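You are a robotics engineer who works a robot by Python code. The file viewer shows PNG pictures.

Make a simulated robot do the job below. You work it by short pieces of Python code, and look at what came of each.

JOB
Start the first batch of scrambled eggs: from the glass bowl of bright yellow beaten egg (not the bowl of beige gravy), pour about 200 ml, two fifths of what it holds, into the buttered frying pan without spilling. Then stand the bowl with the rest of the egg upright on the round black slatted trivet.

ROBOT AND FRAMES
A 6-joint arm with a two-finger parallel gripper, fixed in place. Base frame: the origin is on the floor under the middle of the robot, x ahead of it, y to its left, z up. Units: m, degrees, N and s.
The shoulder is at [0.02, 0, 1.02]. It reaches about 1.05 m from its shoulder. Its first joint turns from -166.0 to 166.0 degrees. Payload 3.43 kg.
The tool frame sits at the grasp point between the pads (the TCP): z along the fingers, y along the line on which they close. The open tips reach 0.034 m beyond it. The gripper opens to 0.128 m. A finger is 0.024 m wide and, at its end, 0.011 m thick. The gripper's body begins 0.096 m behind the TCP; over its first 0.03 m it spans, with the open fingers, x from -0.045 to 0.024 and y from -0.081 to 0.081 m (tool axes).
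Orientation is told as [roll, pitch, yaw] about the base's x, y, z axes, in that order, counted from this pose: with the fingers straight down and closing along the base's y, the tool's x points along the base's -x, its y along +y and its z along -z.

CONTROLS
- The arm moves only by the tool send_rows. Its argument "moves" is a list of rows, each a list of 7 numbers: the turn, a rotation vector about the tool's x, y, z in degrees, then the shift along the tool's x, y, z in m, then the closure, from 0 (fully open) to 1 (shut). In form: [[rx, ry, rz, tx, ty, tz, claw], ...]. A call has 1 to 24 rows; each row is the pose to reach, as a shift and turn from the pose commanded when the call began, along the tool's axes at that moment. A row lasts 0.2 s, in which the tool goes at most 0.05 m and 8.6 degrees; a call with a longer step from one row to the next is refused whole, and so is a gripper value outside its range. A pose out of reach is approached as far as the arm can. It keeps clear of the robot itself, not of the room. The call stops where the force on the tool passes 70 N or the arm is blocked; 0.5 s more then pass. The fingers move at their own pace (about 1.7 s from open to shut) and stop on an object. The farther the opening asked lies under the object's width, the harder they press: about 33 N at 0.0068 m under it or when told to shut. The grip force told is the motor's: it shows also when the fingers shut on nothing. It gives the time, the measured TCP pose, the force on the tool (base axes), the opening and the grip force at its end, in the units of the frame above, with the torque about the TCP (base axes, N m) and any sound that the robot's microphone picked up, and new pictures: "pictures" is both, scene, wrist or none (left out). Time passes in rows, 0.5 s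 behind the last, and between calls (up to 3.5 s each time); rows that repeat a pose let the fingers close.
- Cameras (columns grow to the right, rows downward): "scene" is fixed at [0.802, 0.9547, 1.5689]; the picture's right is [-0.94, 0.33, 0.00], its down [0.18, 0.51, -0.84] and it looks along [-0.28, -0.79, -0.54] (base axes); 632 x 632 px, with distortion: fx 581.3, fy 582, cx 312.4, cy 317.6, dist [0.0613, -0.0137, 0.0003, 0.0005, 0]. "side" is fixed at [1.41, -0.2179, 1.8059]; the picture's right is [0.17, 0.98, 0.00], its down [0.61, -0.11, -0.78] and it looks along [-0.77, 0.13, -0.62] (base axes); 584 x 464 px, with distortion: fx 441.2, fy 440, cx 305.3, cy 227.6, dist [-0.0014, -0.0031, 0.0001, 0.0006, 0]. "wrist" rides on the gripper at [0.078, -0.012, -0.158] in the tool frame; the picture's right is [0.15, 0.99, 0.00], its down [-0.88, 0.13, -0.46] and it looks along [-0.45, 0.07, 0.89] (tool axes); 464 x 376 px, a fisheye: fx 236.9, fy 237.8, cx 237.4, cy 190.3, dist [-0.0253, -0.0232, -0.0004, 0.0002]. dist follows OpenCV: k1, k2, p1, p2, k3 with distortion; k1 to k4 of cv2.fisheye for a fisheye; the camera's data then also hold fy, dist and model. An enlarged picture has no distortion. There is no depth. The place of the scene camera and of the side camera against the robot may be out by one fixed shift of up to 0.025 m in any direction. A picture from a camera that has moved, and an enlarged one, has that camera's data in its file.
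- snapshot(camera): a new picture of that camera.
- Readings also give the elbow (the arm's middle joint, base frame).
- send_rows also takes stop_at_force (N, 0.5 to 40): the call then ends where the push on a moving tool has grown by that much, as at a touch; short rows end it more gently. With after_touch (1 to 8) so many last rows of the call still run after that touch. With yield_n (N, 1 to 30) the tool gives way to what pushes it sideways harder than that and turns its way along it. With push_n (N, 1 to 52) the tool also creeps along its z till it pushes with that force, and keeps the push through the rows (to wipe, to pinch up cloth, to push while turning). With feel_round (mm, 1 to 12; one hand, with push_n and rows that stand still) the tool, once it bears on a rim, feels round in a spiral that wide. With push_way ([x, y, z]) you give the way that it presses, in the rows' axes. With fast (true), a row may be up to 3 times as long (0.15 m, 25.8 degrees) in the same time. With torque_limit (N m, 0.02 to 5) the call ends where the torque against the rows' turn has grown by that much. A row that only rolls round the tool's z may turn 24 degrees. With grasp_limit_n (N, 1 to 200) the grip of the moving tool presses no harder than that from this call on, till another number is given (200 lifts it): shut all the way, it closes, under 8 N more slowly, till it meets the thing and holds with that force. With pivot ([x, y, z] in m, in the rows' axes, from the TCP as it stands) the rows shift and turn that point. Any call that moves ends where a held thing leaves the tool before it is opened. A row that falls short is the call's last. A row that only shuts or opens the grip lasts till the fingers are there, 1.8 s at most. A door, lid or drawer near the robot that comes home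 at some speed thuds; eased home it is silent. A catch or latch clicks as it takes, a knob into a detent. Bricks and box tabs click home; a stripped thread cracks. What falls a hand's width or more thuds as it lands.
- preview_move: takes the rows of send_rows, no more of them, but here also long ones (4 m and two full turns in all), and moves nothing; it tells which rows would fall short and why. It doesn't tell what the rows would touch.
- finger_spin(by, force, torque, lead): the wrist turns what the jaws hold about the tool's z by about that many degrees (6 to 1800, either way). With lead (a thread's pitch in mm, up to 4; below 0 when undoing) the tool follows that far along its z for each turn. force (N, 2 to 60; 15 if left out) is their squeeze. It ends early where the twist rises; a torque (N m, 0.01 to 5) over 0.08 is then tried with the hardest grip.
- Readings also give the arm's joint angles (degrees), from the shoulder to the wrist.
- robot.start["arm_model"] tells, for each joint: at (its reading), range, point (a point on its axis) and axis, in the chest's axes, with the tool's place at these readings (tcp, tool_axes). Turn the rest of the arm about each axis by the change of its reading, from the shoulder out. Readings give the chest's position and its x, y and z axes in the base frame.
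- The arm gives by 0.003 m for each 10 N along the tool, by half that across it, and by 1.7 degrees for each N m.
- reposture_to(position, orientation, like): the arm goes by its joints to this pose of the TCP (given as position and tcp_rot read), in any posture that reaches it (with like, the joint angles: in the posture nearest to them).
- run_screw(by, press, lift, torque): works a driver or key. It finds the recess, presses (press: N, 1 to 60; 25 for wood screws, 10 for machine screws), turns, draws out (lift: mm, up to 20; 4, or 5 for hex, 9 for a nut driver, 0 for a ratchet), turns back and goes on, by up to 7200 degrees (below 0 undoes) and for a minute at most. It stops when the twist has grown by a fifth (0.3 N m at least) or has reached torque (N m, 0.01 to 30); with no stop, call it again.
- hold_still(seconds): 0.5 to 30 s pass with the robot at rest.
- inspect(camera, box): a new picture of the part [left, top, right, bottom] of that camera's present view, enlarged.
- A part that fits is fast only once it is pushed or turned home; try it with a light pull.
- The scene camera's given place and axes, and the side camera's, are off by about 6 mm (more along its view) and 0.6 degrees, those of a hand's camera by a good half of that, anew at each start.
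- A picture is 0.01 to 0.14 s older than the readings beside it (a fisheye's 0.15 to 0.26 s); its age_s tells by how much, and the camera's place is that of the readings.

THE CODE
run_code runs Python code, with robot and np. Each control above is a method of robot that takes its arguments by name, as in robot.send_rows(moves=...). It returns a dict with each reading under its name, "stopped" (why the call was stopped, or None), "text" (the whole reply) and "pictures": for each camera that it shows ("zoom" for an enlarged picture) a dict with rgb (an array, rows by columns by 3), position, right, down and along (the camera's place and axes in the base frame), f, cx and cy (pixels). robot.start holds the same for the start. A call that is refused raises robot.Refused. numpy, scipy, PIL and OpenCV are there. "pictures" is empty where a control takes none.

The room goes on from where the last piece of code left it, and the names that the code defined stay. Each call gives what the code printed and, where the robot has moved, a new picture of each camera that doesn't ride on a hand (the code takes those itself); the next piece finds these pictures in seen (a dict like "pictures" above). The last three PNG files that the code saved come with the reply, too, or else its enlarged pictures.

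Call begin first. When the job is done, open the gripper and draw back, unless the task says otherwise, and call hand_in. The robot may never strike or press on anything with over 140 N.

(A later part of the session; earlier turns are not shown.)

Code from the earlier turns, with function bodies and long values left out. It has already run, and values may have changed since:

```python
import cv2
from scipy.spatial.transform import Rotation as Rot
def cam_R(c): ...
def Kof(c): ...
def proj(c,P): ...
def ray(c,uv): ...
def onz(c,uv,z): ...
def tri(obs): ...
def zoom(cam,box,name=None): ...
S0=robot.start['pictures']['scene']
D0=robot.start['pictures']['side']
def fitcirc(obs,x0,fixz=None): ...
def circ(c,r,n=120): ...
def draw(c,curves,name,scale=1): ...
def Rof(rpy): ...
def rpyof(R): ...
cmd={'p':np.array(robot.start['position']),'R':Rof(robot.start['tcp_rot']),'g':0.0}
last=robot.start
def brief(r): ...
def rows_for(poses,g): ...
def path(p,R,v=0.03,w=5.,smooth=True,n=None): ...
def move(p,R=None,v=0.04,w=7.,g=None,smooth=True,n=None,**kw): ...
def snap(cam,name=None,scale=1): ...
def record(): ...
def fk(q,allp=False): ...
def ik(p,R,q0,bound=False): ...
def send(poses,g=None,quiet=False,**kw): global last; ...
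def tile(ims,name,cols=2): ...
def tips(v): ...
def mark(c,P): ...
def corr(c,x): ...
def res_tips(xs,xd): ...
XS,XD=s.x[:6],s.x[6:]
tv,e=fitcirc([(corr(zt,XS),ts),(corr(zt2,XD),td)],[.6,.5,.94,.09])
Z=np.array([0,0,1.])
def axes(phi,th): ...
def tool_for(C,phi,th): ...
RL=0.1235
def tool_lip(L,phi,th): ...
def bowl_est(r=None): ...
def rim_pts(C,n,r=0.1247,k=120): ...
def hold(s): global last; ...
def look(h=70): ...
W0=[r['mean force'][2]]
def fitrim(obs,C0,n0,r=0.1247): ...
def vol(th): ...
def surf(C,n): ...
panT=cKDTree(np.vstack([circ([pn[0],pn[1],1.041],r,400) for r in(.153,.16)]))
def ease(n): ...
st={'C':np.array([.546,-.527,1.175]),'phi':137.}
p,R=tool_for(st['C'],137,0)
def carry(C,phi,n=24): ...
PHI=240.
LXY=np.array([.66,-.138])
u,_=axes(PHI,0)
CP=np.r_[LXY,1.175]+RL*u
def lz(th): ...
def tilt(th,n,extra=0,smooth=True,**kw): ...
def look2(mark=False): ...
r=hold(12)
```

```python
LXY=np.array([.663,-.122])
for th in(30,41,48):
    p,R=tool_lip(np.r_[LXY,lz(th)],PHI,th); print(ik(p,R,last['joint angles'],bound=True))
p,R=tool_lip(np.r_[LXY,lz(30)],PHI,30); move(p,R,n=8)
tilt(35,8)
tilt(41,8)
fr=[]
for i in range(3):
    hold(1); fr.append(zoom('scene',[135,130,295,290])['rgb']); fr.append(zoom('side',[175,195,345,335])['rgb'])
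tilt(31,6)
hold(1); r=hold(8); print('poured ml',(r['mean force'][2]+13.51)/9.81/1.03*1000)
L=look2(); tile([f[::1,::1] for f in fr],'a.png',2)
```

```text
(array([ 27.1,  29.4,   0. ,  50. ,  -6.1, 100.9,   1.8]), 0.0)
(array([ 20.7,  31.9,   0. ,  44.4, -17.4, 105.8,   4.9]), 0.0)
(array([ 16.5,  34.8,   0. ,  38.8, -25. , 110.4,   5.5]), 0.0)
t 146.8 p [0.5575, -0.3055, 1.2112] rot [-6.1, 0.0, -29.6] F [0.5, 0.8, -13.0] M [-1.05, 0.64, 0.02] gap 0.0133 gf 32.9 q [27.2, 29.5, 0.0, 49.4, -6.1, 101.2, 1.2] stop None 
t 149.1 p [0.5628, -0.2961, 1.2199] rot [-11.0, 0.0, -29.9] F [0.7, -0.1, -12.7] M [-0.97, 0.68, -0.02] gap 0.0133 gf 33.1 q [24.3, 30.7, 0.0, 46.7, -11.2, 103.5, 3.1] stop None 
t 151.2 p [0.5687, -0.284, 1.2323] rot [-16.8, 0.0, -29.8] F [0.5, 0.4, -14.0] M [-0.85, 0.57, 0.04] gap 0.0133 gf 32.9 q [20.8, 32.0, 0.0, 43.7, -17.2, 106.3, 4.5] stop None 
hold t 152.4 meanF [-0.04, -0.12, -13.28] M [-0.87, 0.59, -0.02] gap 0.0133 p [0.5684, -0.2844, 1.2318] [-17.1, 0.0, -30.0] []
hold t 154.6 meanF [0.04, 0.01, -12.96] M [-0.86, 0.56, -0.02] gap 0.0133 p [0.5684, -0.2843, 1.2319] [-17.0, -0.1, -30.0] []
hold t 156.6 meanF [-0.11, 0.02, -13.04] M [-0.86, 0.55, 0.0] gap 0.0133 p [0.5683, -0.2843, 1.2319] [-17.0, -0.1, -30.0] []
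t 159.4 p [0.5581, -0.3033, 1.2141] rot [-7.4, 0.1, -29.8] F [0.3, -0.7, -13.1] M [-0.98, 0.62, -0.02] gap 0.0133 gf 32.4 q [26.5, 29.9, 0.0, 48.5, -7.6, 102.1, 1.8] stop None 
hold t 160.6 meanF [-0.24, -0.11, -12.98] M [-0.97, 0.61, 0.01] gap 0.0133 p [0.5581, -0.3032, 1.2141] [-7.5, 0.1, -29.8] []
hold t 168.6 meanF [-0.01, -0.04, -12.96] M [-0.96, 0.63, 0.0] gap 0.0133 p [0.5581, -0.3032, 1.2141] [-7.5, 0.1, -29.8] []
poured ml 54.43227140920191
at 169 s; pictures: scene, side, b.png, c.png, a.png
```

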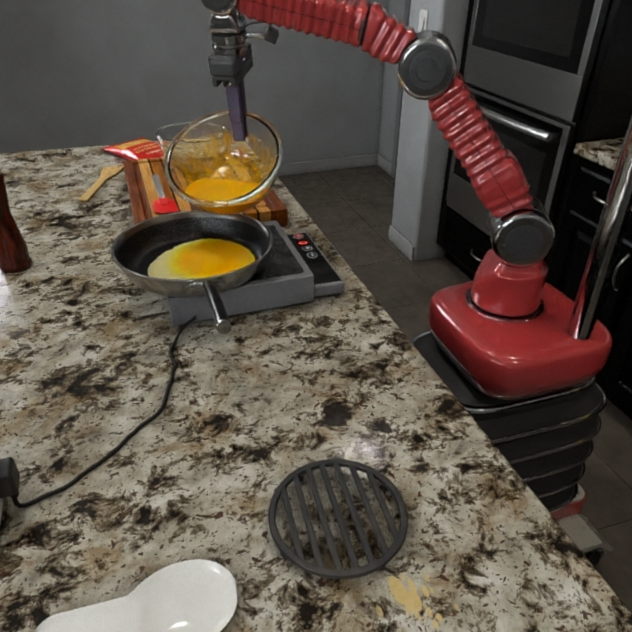

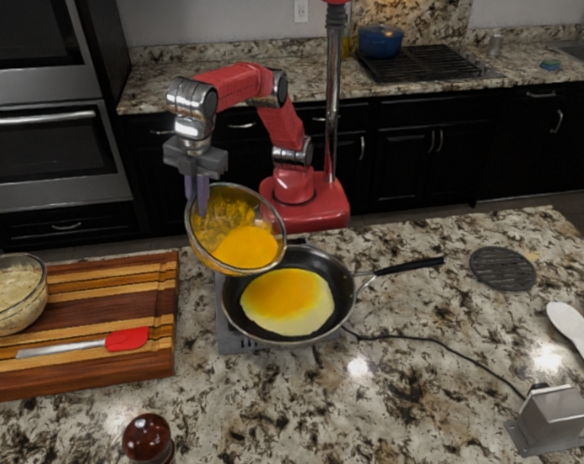

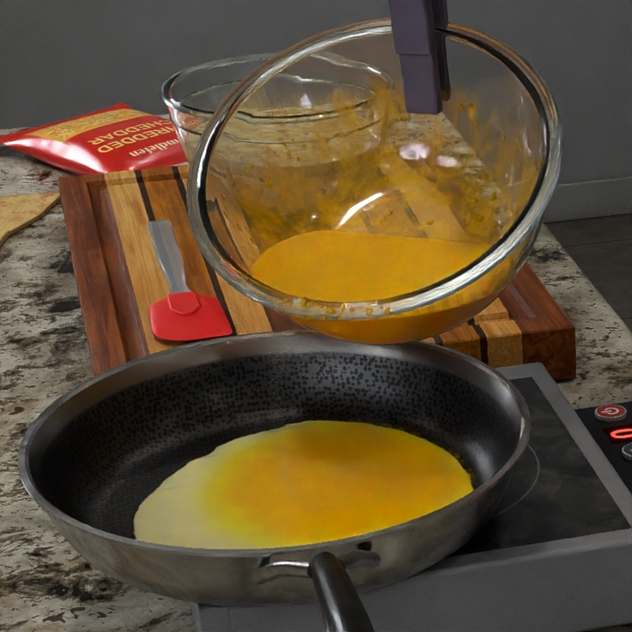

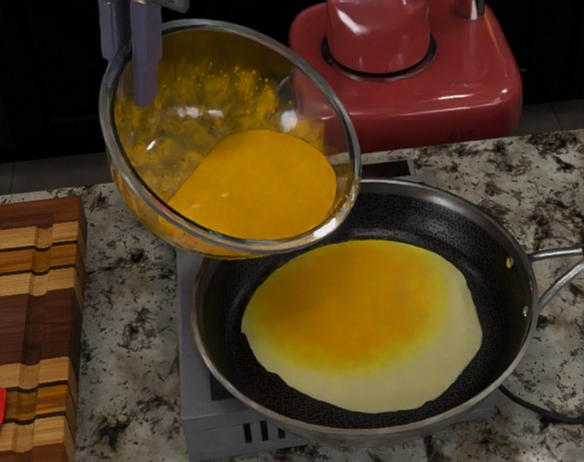

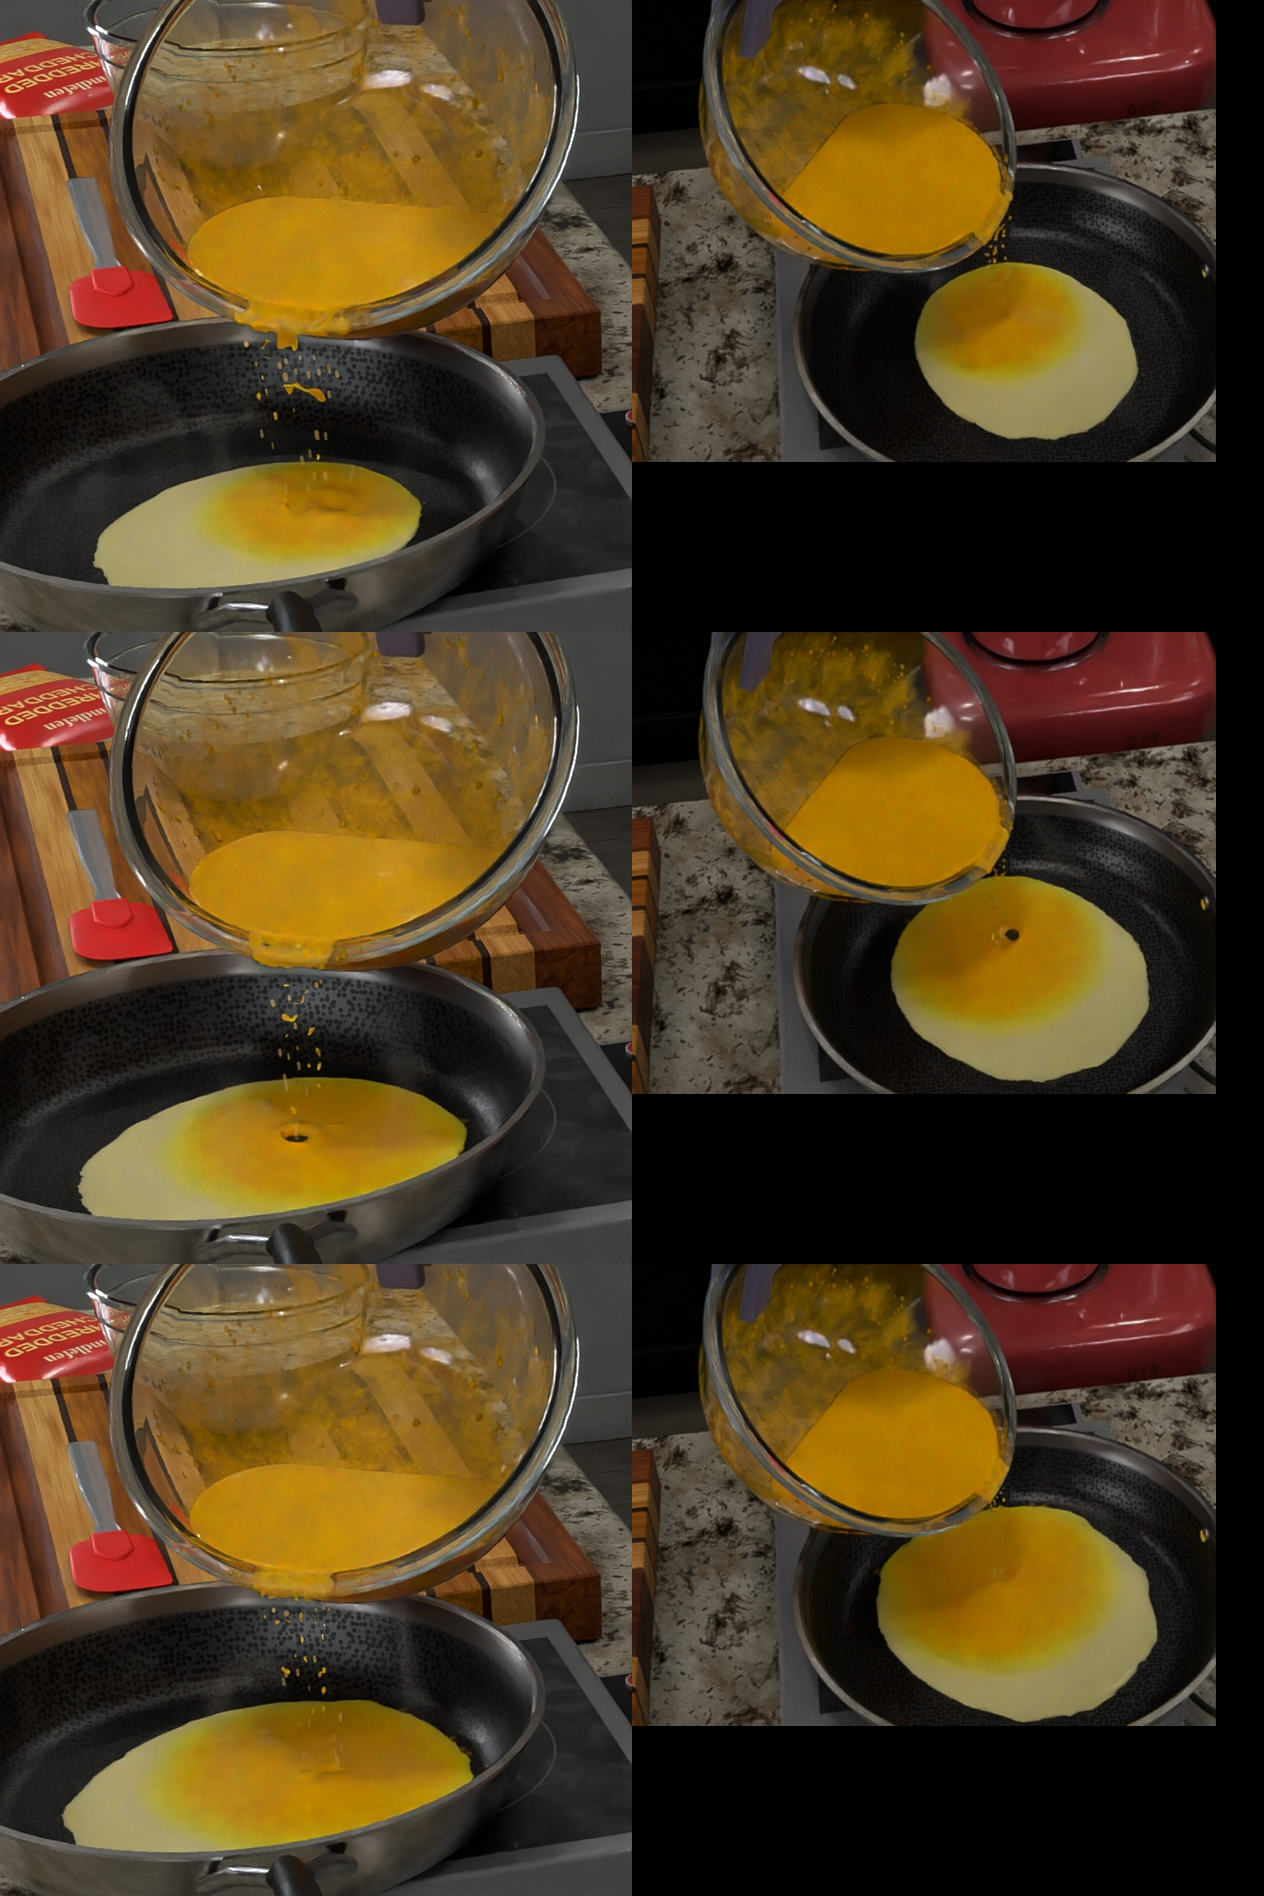

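```python
def ml(f): return (f+13.51)/9.81/1.03*1000
tilt(39,7)
tilt(45.5,10)
fr=[];ms=[]
for i in range(4):
    r=hold(1.5); ms.append(ml(r['mean force'][2])); print(round(ms[-1]))
    if i==0: fr=[zoom('scene',[135,130,295,290])['rgb'],zoom('side',[175,195,345,335])['rgb']]
    if np.mean(ms[-2:])>192: break
tilt(35,6)
hold(1); r=hold(15); print('poured ml',ml(r['mean force'][2]))
L=look2(True); tile(fr,'a.png',2)
```

```text
t 170.5 p [0.566, -0.2891, 1.2274] rot [-14.9, 0.3, -29.7] F [-0.3, -0.3, -13.4] M [-0.81, 0.6, 0.02] gap 0.0133 gf 32.7 q [21.9, 31.4, 0.0, 44.9, -15.4, 105.3, 4.0] stop None 
t 173.5 p [0.5752, -0.2749, 1.2412] rot [-21.6, 0.1, -29.7] F [0.4, -0.4, -12.7] M [-0.73, 0.47, 0.01] gap 0.0133 gf 32.5 q [18.0, 34.0, 0.0, 40.0, -22.4, 109.2, 5.0] stop None 
hold t 175.3 meanF [0.08, 0.03, -11.81] M [-0.68, 0.46, -0.01] gap 0.0133 p [0.5751, -0.2747, 1.2413] [-21.5, 0.1, -29.9] []
168
hold t 177.9 meanF [0.09, 0.18, -11.95] M [-0.68, 0.46, 0.0] gap 0.0133 p [0.5751, -0.2747, 1.2414] [-21.5, 0.1, -29.9] []
154
hold t 179.7 meanF [0.27, -0.2, -11.91] M [-0.67, 0.42, 0.01] gap 0.0133 p [0.5751, -0.2747, 1.2414] [-21.5, 0.1, -29.9] []
158
hold t 181.5 meanF [0.13, -0.22, -11.67] M [-0.66, 0.45, -0.03] gap 0.0133 p [0.5751, -0.2747, 1.2414] [-21.5, 0.1, -29.9] []
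182
t 183.6 p [0.5631, -0.2963, 1.2202] rot [-11.1, 0.2, -29.7] F [0.1, -0.3, -11.7] M [-0.83, 0.53, 0.0] gap 0.0133 gf 33.3 q [24.2, 30.7, 0.0, 46.7, -11.4, 103.6, 2.9] stop None 
hold t 184.8 meanF [0.17, -0.07, -11.37] M [-0.86, 0.52, 0.03] gap 0.0133 p [0.5631, -0.2965, 1.2203] [-11.4, 0.4, -29.7] []
hold t 199.8 meanF [-0.04, 0.01, -11.7] M [-0.8, 0.58, 0.05] gap 0.0133 p [0.5631, -0.2965, 1.2203] [-11.4, 0.4, -29.7] []
poured ml 179.13165681937397
at 200 s; pictures: scene, side, b.png, c.png, a.png
```

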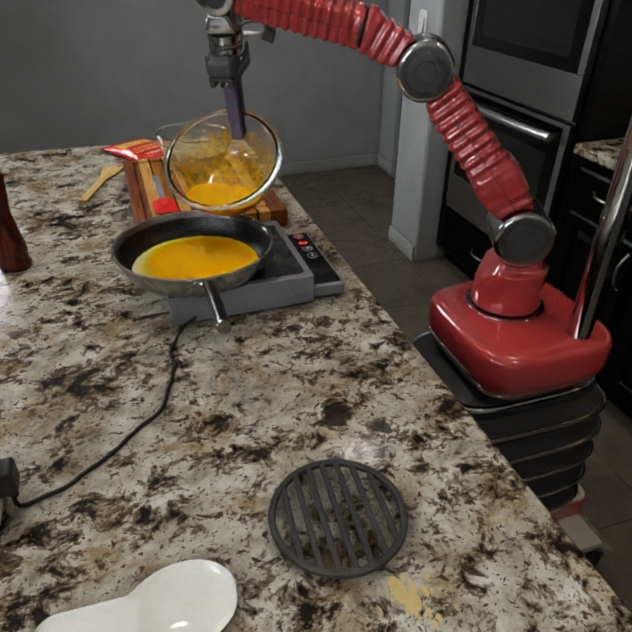

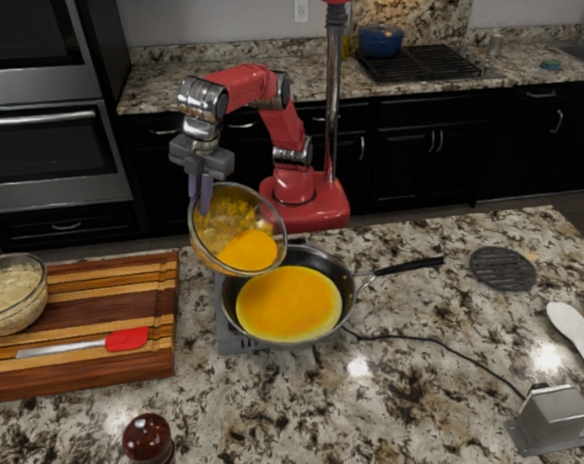

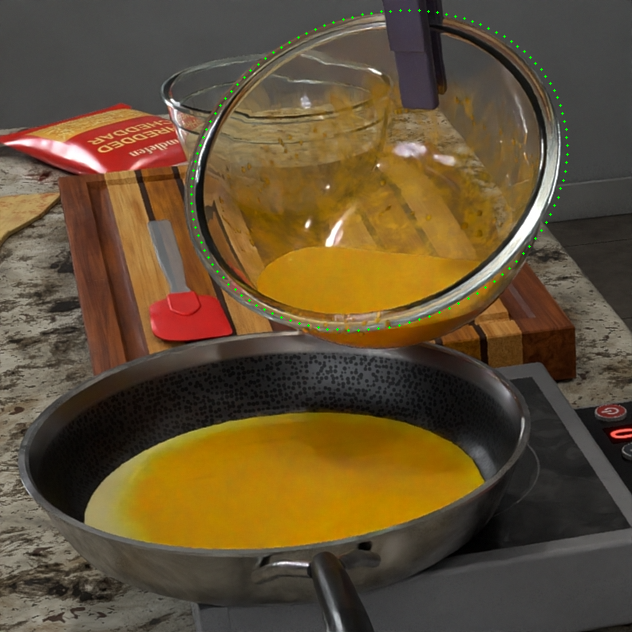

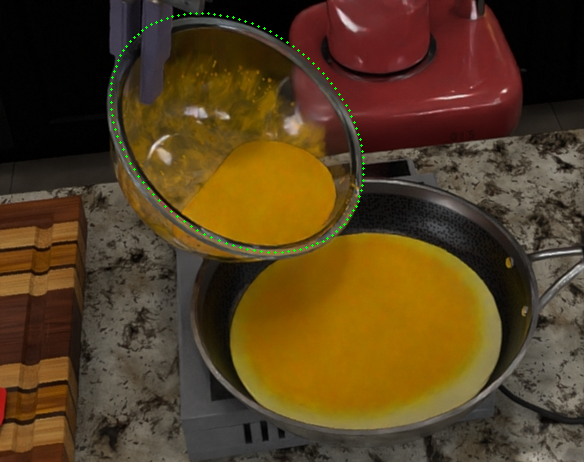

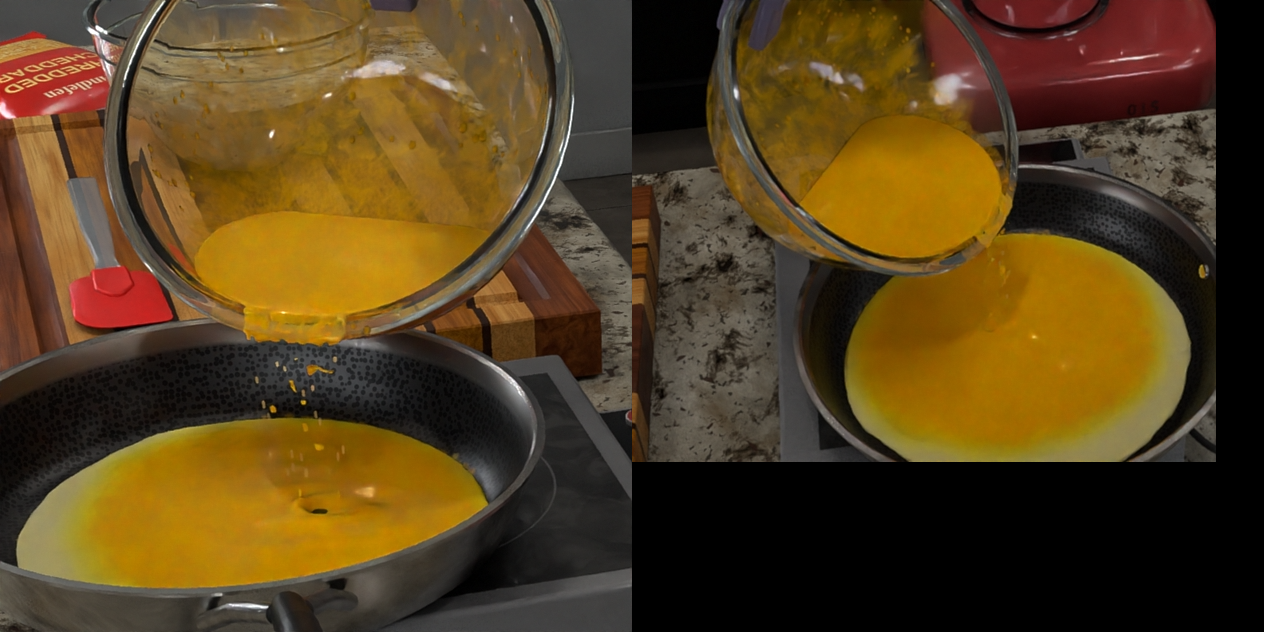

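```python
tilt(43,8)
tilt(46.5,9)
for i in range(3):
    r=hold(2); print(round(ml(r['mean force'][2])))
tilt(35,6)
hold(1); r=hold(20); print('poured ml',ml(r['mean force'][2]))
L=look2(True)
```

```text
t 202.0 p [0.5716, -0.2796, 1.2351] rot [-19.2, 0.3, -29.8] F [-0.7, 0.4, -11.5] M [-0.76, 0.49, 0.01] gap 0.0133 gf 32.7 q [19.4, 32.8, 0.0, 42.5, -19.8, 107.4, 4.8] stop None 
t 204.6 p [0.5751, -0.2725, 1.2433] rot [-22.6, 0.2, -30.0] F [0.4, 0.7, -12.4] M [-0.64, 0.43, 0.0] gap 0.0133 gf 33.0 q [17.4, 34.3, 0.0, 39.5, -23.5, 109.8, 5.2] stop None 
hold t 206.9 meanF [0.12, -0.04, -11.56] M [-0.65, 0.44, 0.03] gap 0.0133 p [0.5751, -0.2725, 1.2432] [-22.6, 0.2, -30.0] []
193
hold t 209.2 meanF [-0.06, 0.06, -11.57] M [-0.61, 0.43, 0.0] gap 0.0133 p [0.5751, -0.2725, 1.2432] [-22.6, 0.2, -30.0] []
192
hold t 211.4 meanF [-0.17, -0.06, -11.65] M [-0.57, 0.43, -0.01] gap 0.0133 p [0.5752, -0.2725, 1.2432] [-22.6, 0.2, -30.0] []
184
t 213.5 p [0.5611, -0.2948, 1.2212] rot [-11.1, 0.1, -29.8] F [0.2, 0.2, -11.4] M [-0.75, 0.48, 0.02] gap 0.0133 gf 33.4 q [24.2, 30.3, 0.0, 47.4, -11.3, 103.2, 3.3] stop None 
hold t 214.7 meanF [-0.21, 0.02, -11.35] M [-0.76, 0.54, -0.01] gap 0.0133 p [0.5611, -0.295, 1.2213] [-11.2, 0.1, -30.0] []
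hold t 234.7 meanF [0.02, -0.04, -11.41] M [-0.8, 0.52, 0.02] gap 0.0133 p [0.5611, -0.295, 1.2213] [-11.2, 0.1, -30.0] []
poured ml 207.83230901695313
at 235 s; pictures: scene, side, a.png, b.png, c.png
```

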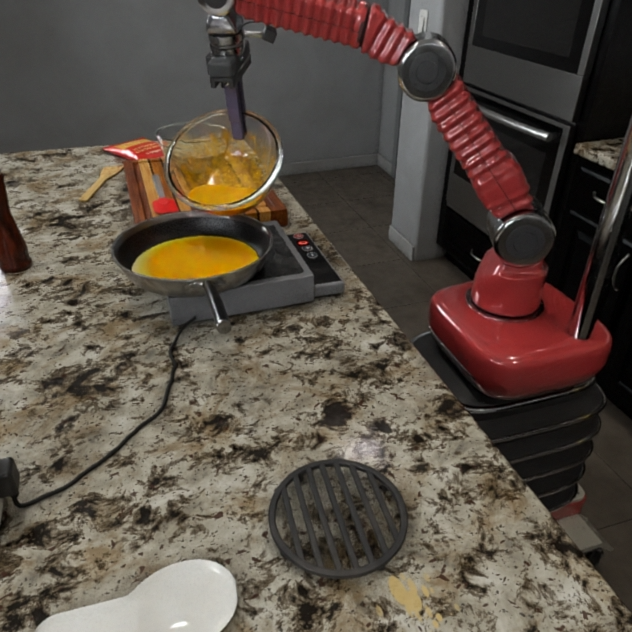

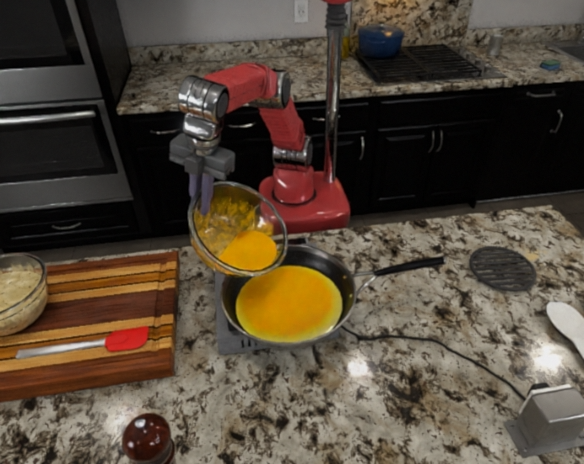

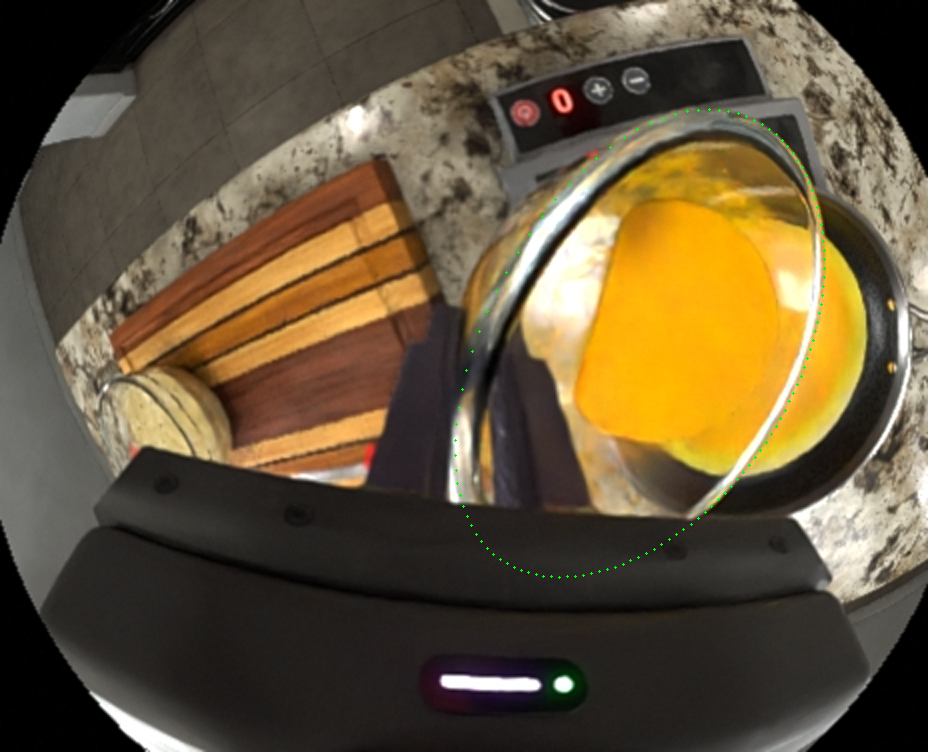

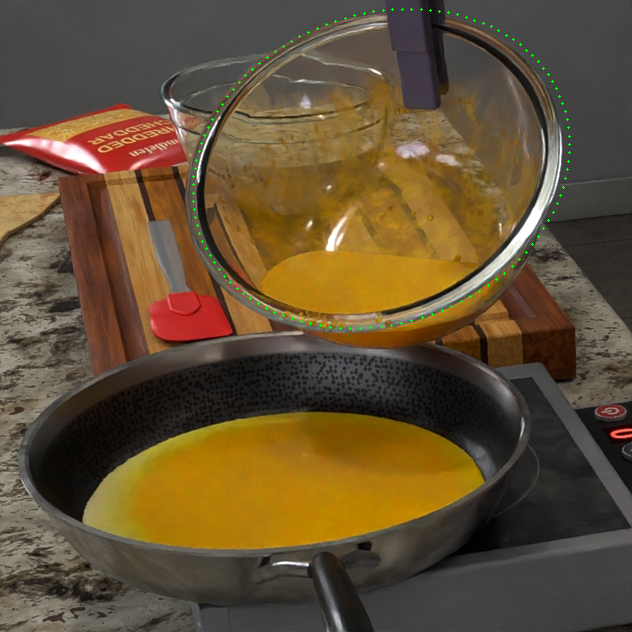

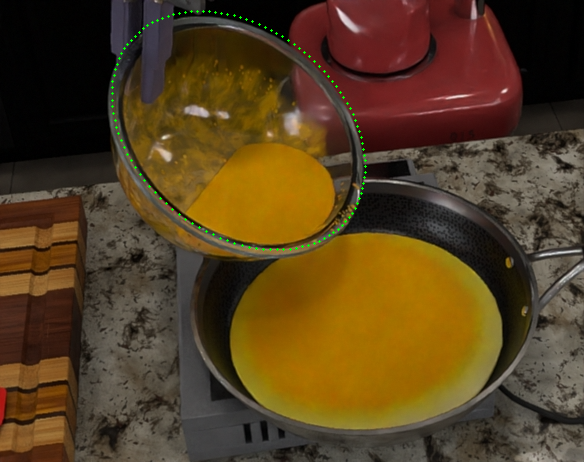

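```python
tilt(0,24); hold(3)
u,_=axes(PHI,0); st['C']=np.r_[LXY,lz(0)]+RL*u; st['phi']=PHI
carry([.595,-.215,1.225],235,12)
carry([.58,.14,1.225],227,24)
carry([tv[0],tv[1],1.225],219,24)
carry([tv[0],tv[1],1.075],219,20)
r=hold(10); print(ml(r['mean force'][2]))
C,n=bowl_est(); P=rim_pts(C,n)
w=snap('wrist'); draw(w,[P,circ(tv[:3],tv[3])],'a.png',2)
zA=corr(zoom('scene',[205,320,485,600]),XS); draw(zA,[P],'b.png')
zB=corr(zoom('side',[440,165,584,305]),XD); draw(zB,[P],'c.png')
```

```text
t 240.4 p [0.5458, -0.3229, 1.1553] rot [23.9, 0.3, -30.1] F [0.1, -0.4, -11.2] M [-1.06, 0.69, 0.03] gap 0.0133 gf 32.4 q [40.9, 28.8, 0.0, 61.6, 23.5, 94.2, -10.1] stop None 
hold t 243.4 meanF [-0.06, -0.01, -11.6] M [-1.09, 0.69, 0.01] gap 0.0133 p [0.5458, -0.323, 1.1552] [23.9, 0.3, -30.1] []
t 246.3 p [0.5319, -0.3036, 1.2056] rot [23.7, -0.2, -34.7] F [-1.2, 0.6, -11.6] M [-0.98, 0.78, 0.01] gap 0.0133 gf 33.1 q [40.4, 24.0, 0.0, 61.7, 23.8, 96.1, -3.6] stop None 
t 251.4 p [0.5053, 0.0608, 1.2073] rot [24.0, 0.1, -42.6] F [-0.8, -1.1, -12.2] M [-0.87, 0.93, -0.03] gap 0.0133 gf 32.6 q [2.1, -4.0, 0.0, 97.3, 19.2, 71.6, 36.8] stop None 
t 257.3 p [0.5397, 0.438, 1.207] rot [24.0, 0.1, -50.7] F [0.6, -0.3, -11.2] M [-0.69, 0.97, -0.01] gap 0.0133 gf 33.1 q [-40.2, 20.7, 0.0, 66.7, -0.4, 68.6, 91.0] stop None 
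t 261.6 p [0.54, 0.4395, 1.0551] rot [23.7, 0.3, -50.7] F [0.3, 1.5, -10.6] M [-0.74, 1.01, 0.02] gap 0.0133 gf 32.7 q [-40.2, 21.7, 0.0, 86.6, -0.3, 47.9, 91.2] stop None 
hold t 271.6 meanF [0.08, 0.0, -11.41] M [-0.72, 0.99, -0.03] gap 0.0133 p [0.5399, 0.4395, 1.0551] [23.7, 0.3, -50.7] []
207.83230901695313
at 272 s; pictures: scene, side, a.png, b.png, c.png
```

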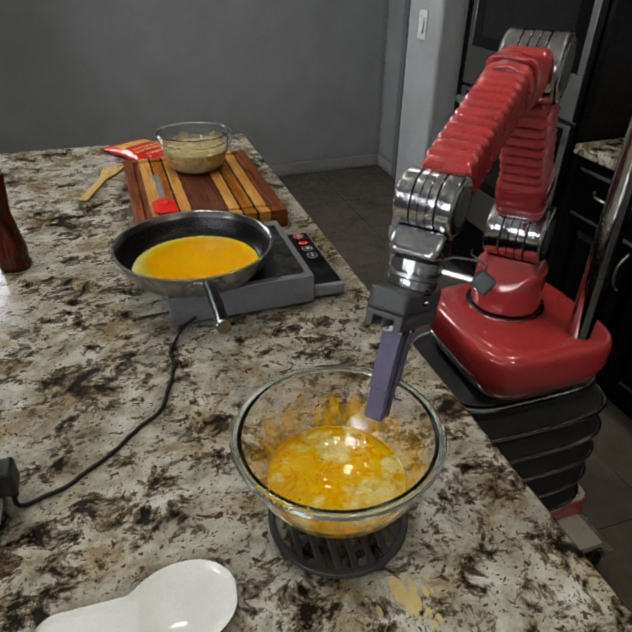

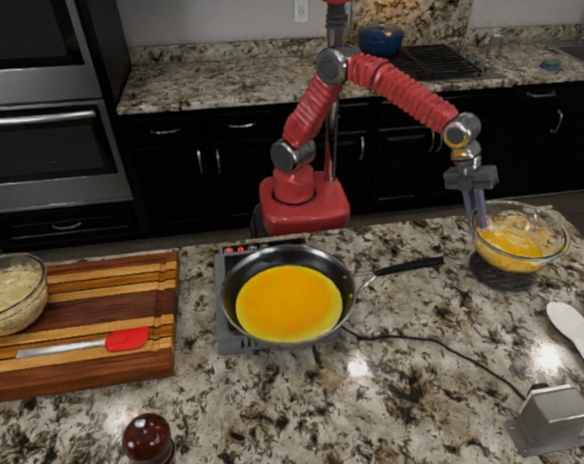

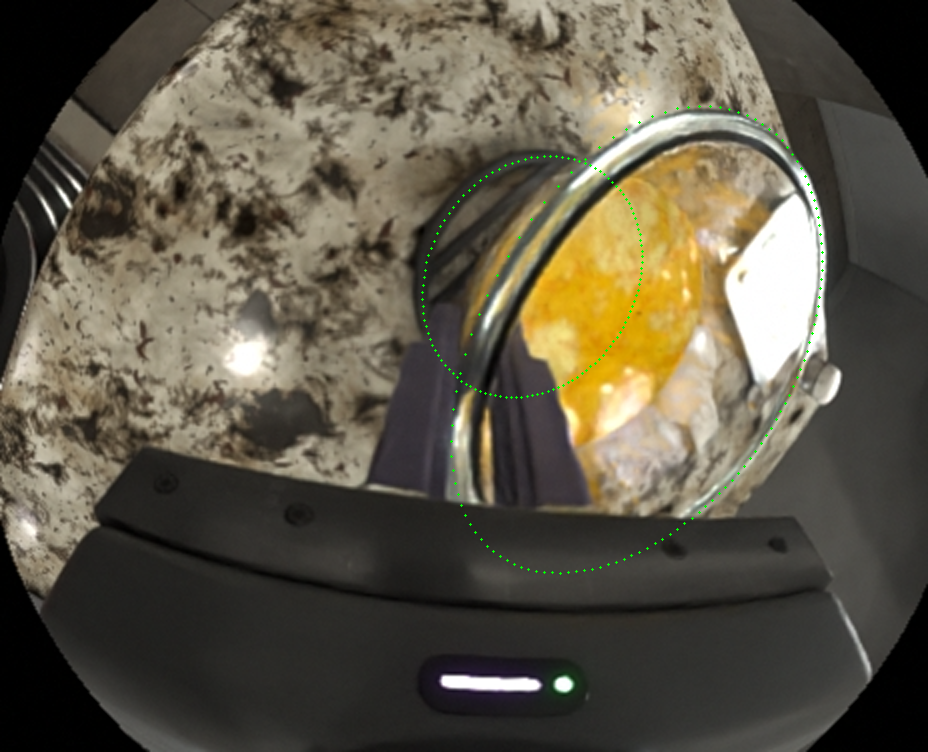

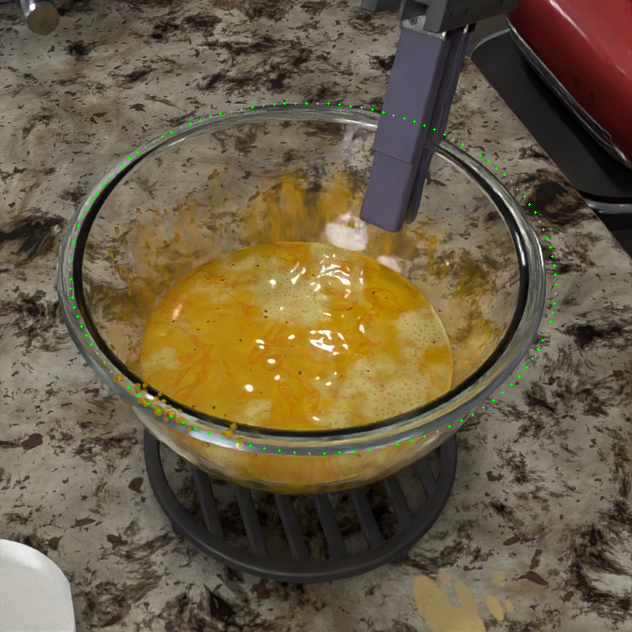

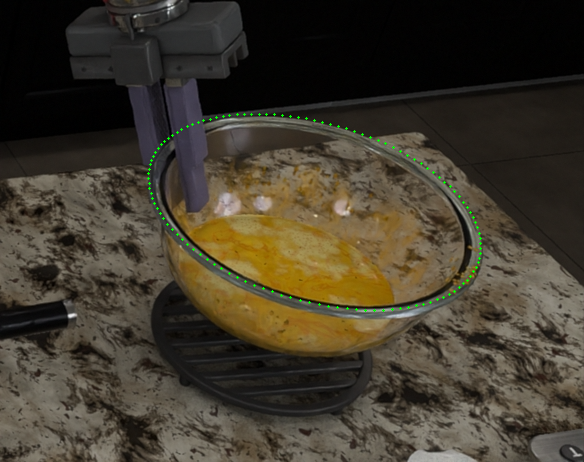

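```python
C,n=bowl_est()
(C1,n1),e=fitrim([(zA,[(56,280),(546,285),(300,106),(300,453),(200,122),(110,178),(480,174),(525,222),(520,365),(450,420),(380,446),(200,437),(100,372)]),(zB,[(148,180),(480,250),(250,117),(390,316),(180,135),(330,128),(420,170),(460,207),(450,298),(300,306),(220,272),(170,228)])],C,n)
print(C1,n1,e,C1-C)
Rm=Rof(last['tcp_rot']); pm=np.array(last['position'])
ax=np.cross(n1,Z); print('tilt',np.degrees(np.linalg.norm(ax)))
assert np.degrees(np.linalg.norm(ax))<5
Q=Rot.from_rotvec(ax*0.8).as_matrix()
Cb=Rm.T@(C1-pm); Nb=Rm.T@n1
Rn=Q@cmd['R']; Ct=np.array([tv[0],tv[1],1.045]); pn_=Ct-Q@(C1-pm)+(cmd['p']-pm)*[0,0,1]
move(pn_,Rn,n=12); hold(1)
r=move(cmd['p']-[0,0,0.024],n=16,smooth=False,stop_at_force=4)
hold(1); print(bowl_est())
```

```text
[0.62871465 0.50511099 1.07145431] [-4.81952528e-04 -7.30842724e-03  9.99973177e-01] [3.8 1.4 1.4 1.7 0.9 5.5 5.1 2.  1.4 2.1 1.5 0.9 0.3 0.2 1.8 3.2 0.5 1.4
 1.5 1.8 3.2 1.3 0.8 2.2 4.1] [ 0.00481151 -0.00172418 -0.00261139]
tilt 0.4196515422106827
t 274.3 p [0.534, 0.4405, 1.0293] rot [23.6, -0.2, -50.8] F [-0.2, 1.4, -11.1] M [-0.73, 1.0, 0.02] gap 0.0133 gf 33.3 q [-40.8, 22.3, 0.0, 89.5, -1.2, 44.7, 92.2] stop None 
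hold t 275.3 meanF [0.1, -0.27, -11.48] M [-0.77, 1.0, 0.01] gap 0.0133 p [0.5351, 0.4397, 1.0292] [23.6, -0.2, -50.8] []
!! time: 279.1
position: [0.534, 0.4398, 1.0091]
tcp_rot: [24.2, -0.8, -50.8]
contact_force: [0.8, -0.6, -8.5]
moment: [-0.71, 0.74, -0.02]
finger_gap: 0.0133
grasp_force: 32.9
joint angles: [-41.1, 22.8, 0.0, 91.9, -2.1, 41.2, 93.0]
elbow: [0.1622, 0.1257, 1.3746]
joints allow a turn about the tool's z of: [80.0, -260.0]
chest position: [-0.0, -0.0008, 1.0178]
chest axes: [[1.0, 0.0, -0.0005], [0.0, 1.0, -0.0002], [0.0005, 0.0002, 1.0]]
stopped in row 16: the force on the tool changed by as much as was asked; the commanded pose now lies on the row's line, as far along as the tool got
hold t 280.1 meanF [0.04, -0.49, -7.03] M [-0.7, 0.57, -0.02] gap 0.0133 p [0.5344, 0.4401, 1.009] [24.2, -0.7, -50.8] []
(array([0.62302663, 0.5056938 , 1.02640919]), array([-1.82870761e-02,  7.01329473e-04,  9.99832531e-01]))
at 280 s; pictures: scene, side
```

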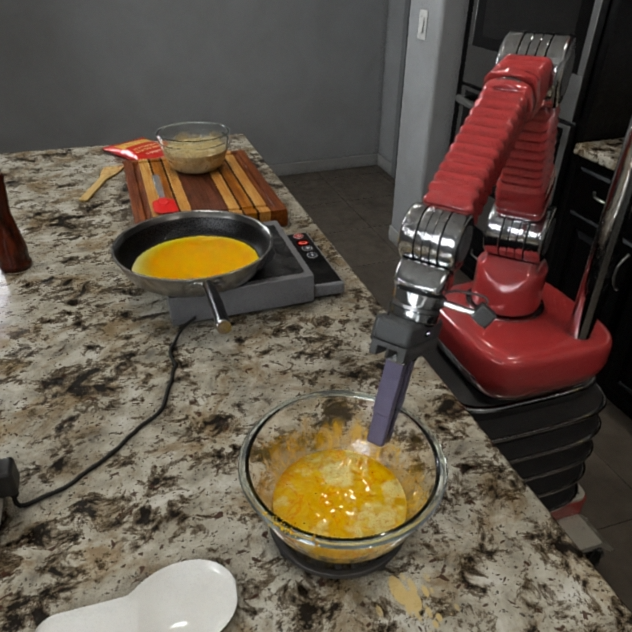

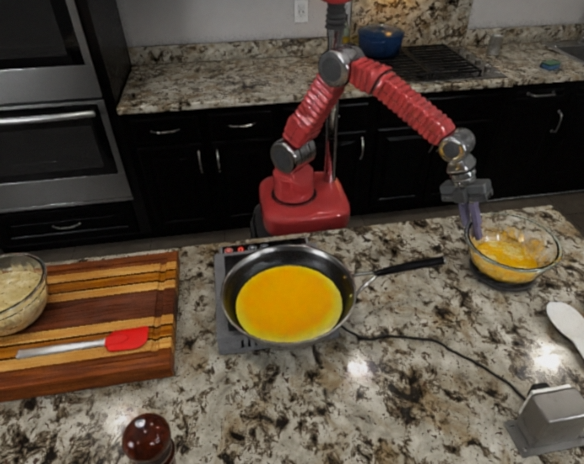

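```python
for i in range(5):
    move(cmd['p']-[0,0,0.001],n=2,quiet=True); r=hold(1)
    if r['mean force'][2]>-2.0: break
zA=corr(zoom('scene',[215,350,475,610],'b.png'),XS); zB=corr(zoom('side',[440,175,584,315],'c.png'),XD)
```

```text
hold t 281.6 meanF [-0.8, -0.83, -5.65] M [-0.68, 0.54, -0.05] gap 0.0133 p [0.5345, 0.4403, 1.0091] [24.2, -0.7, -50.8] []
hold t 283.1 meanF [0.17, -0.32, -3.7] M [-0.62, 0.47, -0.04] gap 0.0133 p [0.5353, 0.4395, 1.01] [24.4, -0.5, -50.8] []
hold t 284.8 meanF [-0.72, -0.84, -0.22] M [-0.52, 0.33, -0.02] gap 0.0133 p [0.5348, 0.4393, 1.0097] [24.6, -0.6, -50.8] []
at 285 s; pictures: scene, side, b.png, c.png
```

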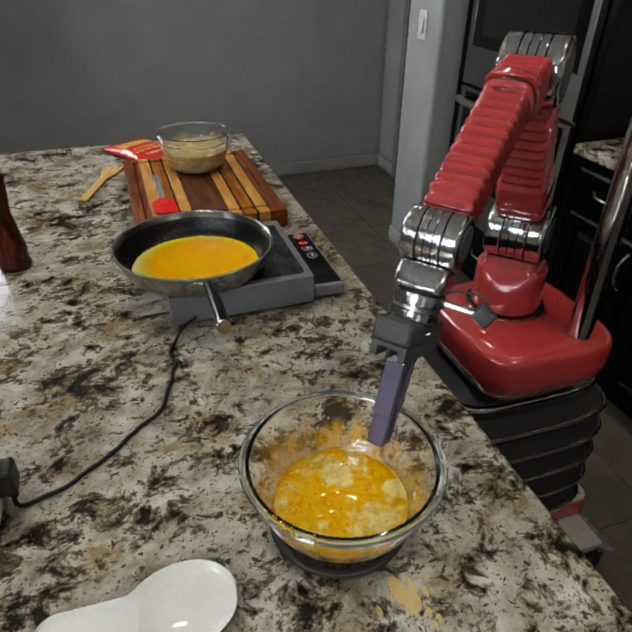

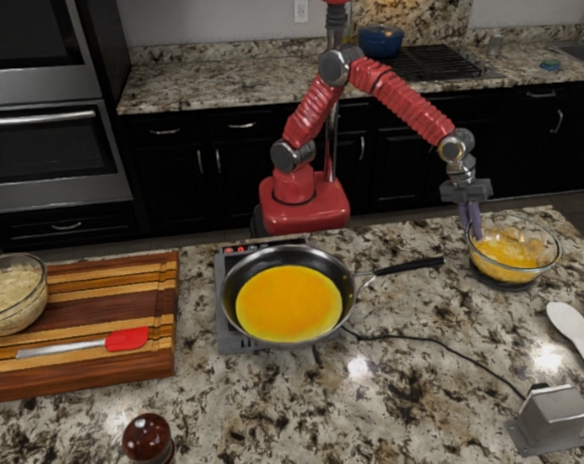

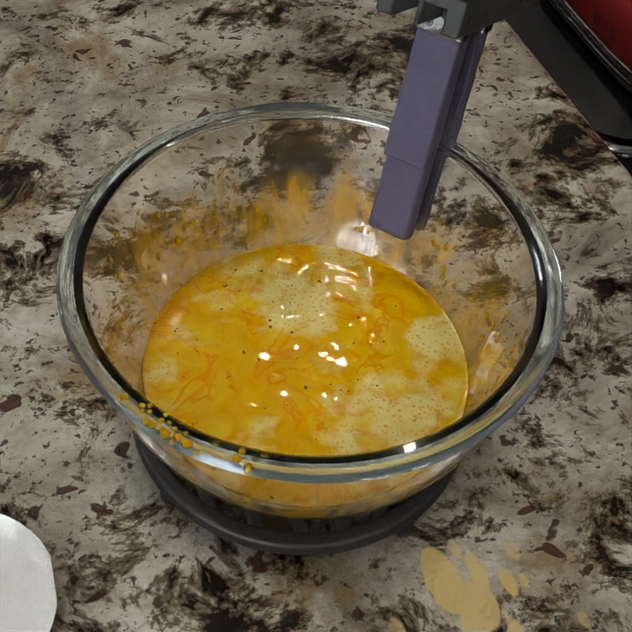

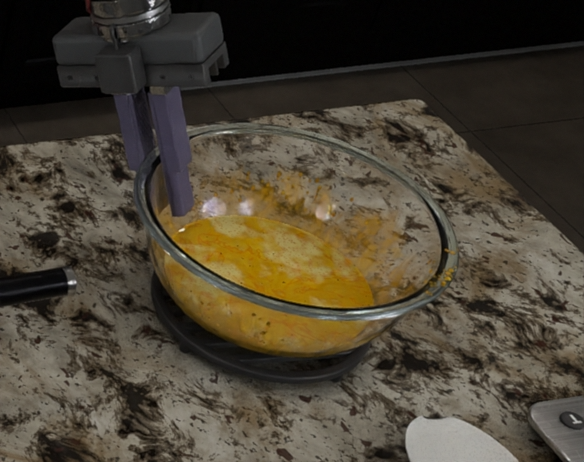

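```python
C,n=bowl_est(); u,_=axes(219,0); piv=C-0.098*Z+0.04*u
ax=np.array([-.52,.33,0]); ax/=np.linalg.norm(ax); Q=Rot.from_rotvec(ax*np.radians(1.3)).as_matrix()
move(piv+Q@(cmd['p']-piv),Q@cmd['R'],n=6); hold(1)
for g in(0.93,0.89,0.85,0.65):
    send([(cmd['p'],cmd['R'])]*3,g=g)
r=hold(1)
assert np.linalg.norm(r['mean force'])<1.5
r=move(cmd['p']-0.085*cmd['R'][:,2],n=16,stop_at_force=4,smooth=False)
zA=corr(zoom('scene',[215,350,475,610],'b.png'),XS); zB=corr(zoom('side',[440,175,584,315],'c.png'),XD)
```

```text
t 286.1 p [0.5353, 0.4405, 1.0093] rot [24.0, -0.7, -50.9] F [-1.1, 0.0, -2.9] M [-0.25, 0.01, -0.03] gap 0.0133 gf 33.2 q [-41.1, 23.2, 0.0, 91.1, -2.3, 41.7, 93.1] stop None 
hold t 287.1 meanF [-0.47, -0.1, -3.25] M [-0.3, 0.08, -0.02] gap 0.0133 p [0.5355, 0.4407, 1.0092] [24.0, -0.7, -50.8] []
t 288.9 p [0.5314, 0.4397, 1.0089] rot [24.4, -0.8, -50.8] F [1.2, -0.3, -8.3] M [-0.65, 0.84, -0.03] gap 0.0134 gf 20.0 q [-41.2, 22.5, 0.0, 92.4, -2.5, 40.8, 93.3] stop None 
t 290.8 p [0.5336, 0.4394, 1.0069] rot [22.3, -0.7, -50.7] F [0.5, 0.3, 0.2] M [-0.01, 0.01, 0.03] gap 0.0138 gf 0.2 q [-41.1, 23.6, 0.0, 90.4, -2.0, 43.6, 92.9] stop None 
t 292.0 p [0.5335, 0.4387, 1.0074] rot [22.4, -0.7, -50.7] F [0.6, 0.1, 0.2] M [0.0, 0.02, 0.01] gap 0.019 gf 0.1 q [-41.1, 23.7, 0.0, 90.5, -2.0, 43.6, 92.9] stop None 
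t 293.2 p [0.5339, 0.4388, 1.0078] rot [22.3, -0.7, -50.7] F [-0.5, -0.1, -0.1] M [0.0, 0.02, 0.01] gap 0.0451 gf 0.1 q [-41.1, 23.7, 0.0, 90.4, -2.0, 43.6, 92.8] stop None 
hold t 294.2 meanF [-0.28, 0.06, -0.23] M [-0.05, 0.01, -0.03] gap 0.0451 p [0.5339, 0.4388, 1.0078] [22.3, -0.7, -50.7] []
t 298.1 p [0.51, 0.4203, 1.0838] rot [22.4, -0.7, -50.7] F [-0.2, 0.5, 0.6] M [0.01, 0.03, 0.03] gap 0.0451 gf 0.2 q [-41.2, 16.9, 0.0, 89.0, -1.8, 51.8, 92.6] stop None
at 298 s; pictures: scene, side, b.png, c.png
```

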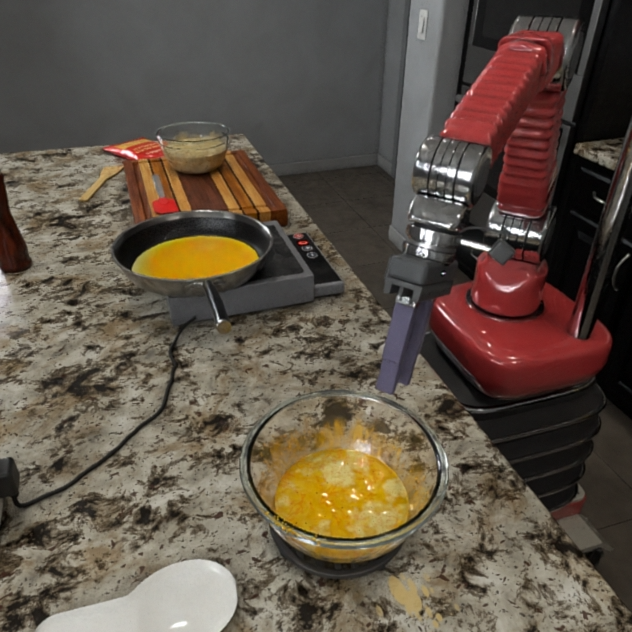

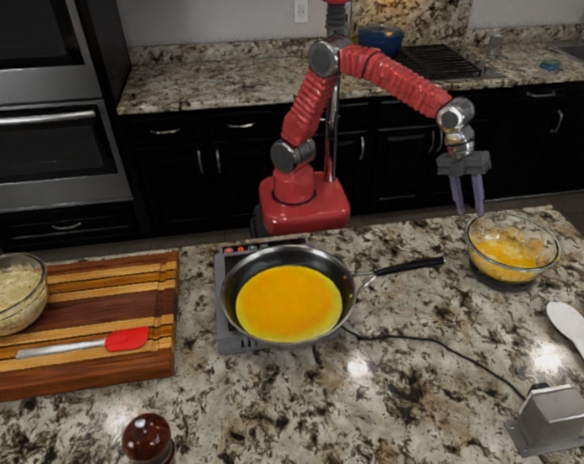

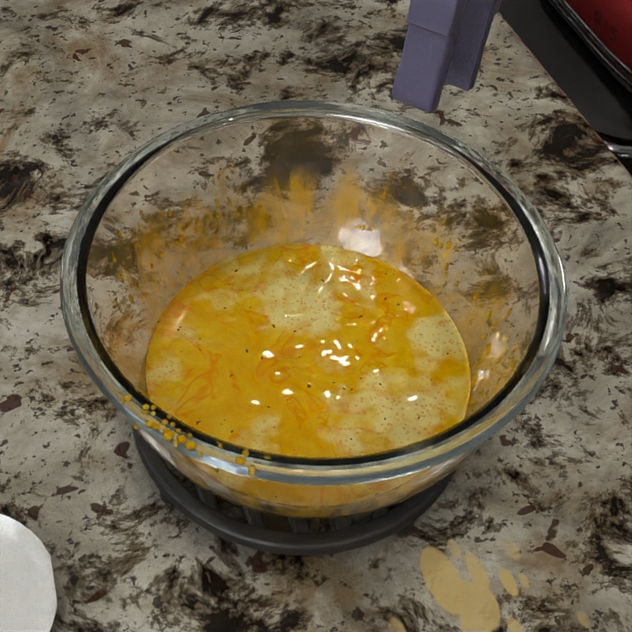

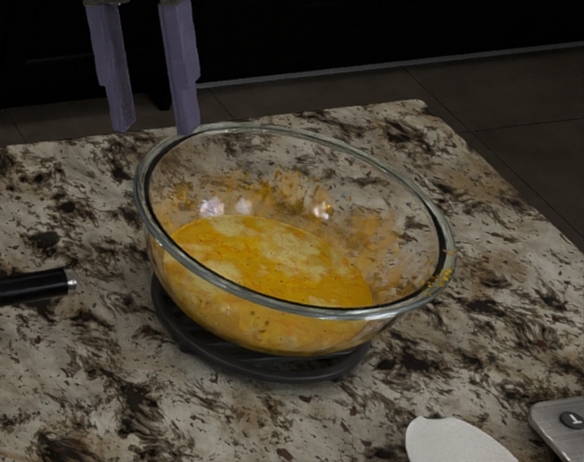

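```python
move([0.47,0.385,1.19],v=0.03)
move([0.38,0.25,1.28],Rof([0,0,-50]),g=0.0)
r=hold(10)
(C1,n1),e=fitrim([(zA,[(60,290),(567,295),(305,100),(310,481),(200,118),(110,176),(480,156),(535,214),(530,400),(450,456),(380,475),(200,462),(100,390)]),(zB,[(133,185),(456,255),(240,122),(360,320),(165,138),(310,135),(400,178),(440,220),(420,304),(280,311),(200,274),(152,229)])],np.array([tv[0],tv[1],1.028]),Z)
print('bowl',C1,'off trivet centre mm',(C1[:2]-tv[:2])*1000,'tilt',np.degrees(np.arccos(n1[2])))
s1=snap('scene'); d1=snap('side')
def dif(a,b): return (np.abs(cv2.GaussianBlur(a['rgb'],(3,3),0).astype(int)-cv2.GaussianBlur(b['rgb'],(3,3),0))*3).clip(0,255).astype(np.uint8)
tile([dif(s1,S0),dif(d1,D0)],'a.png')
zoom('scene',[100,110,360,350],'b.png'); zoom('side',[150,215,390,385],'c.png')
```

```text
t 299.9 p [0.4723, 0.3845, 1.1889] rot [22.4, -0.7, -50.7] F [0.3, -0.7, 0.0] M [0.0, 0.01, 0.0] gap 0.0451 gf 0.1 q [-40.9, 7.9, 0.0, 85.8, -1.5, 63.9, 91.9] stop None 
t 301.9 p [0.3828, 0.251, 1.2816] rot [-0.2, 0.8, -50.1] F [-0.5, -0.9, 0.1] M [-0.01, 0.0, -0.01] gap 0.1273 gf 0.1 q [-34.2, 2.5, 0.0, 76.2, 0.6, 101.5, 84.5] stop None 
hold t 311.9 meanF [0.05, -0.11, -0.03] M [-0.03, 0.02, 0.01] gap 0.1273 p [0.3829, 0.2513, 1.2813] [-0.2, 0.7, -50.1] []
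bowl [0.62149177 0.50571895 1.0266366 ] off trivet centre mm [-4.80823468 -0.68104507] tilt 0.33915357510549937
at 312 s; pictures: scene, side, a.png, b.png, c.png
```

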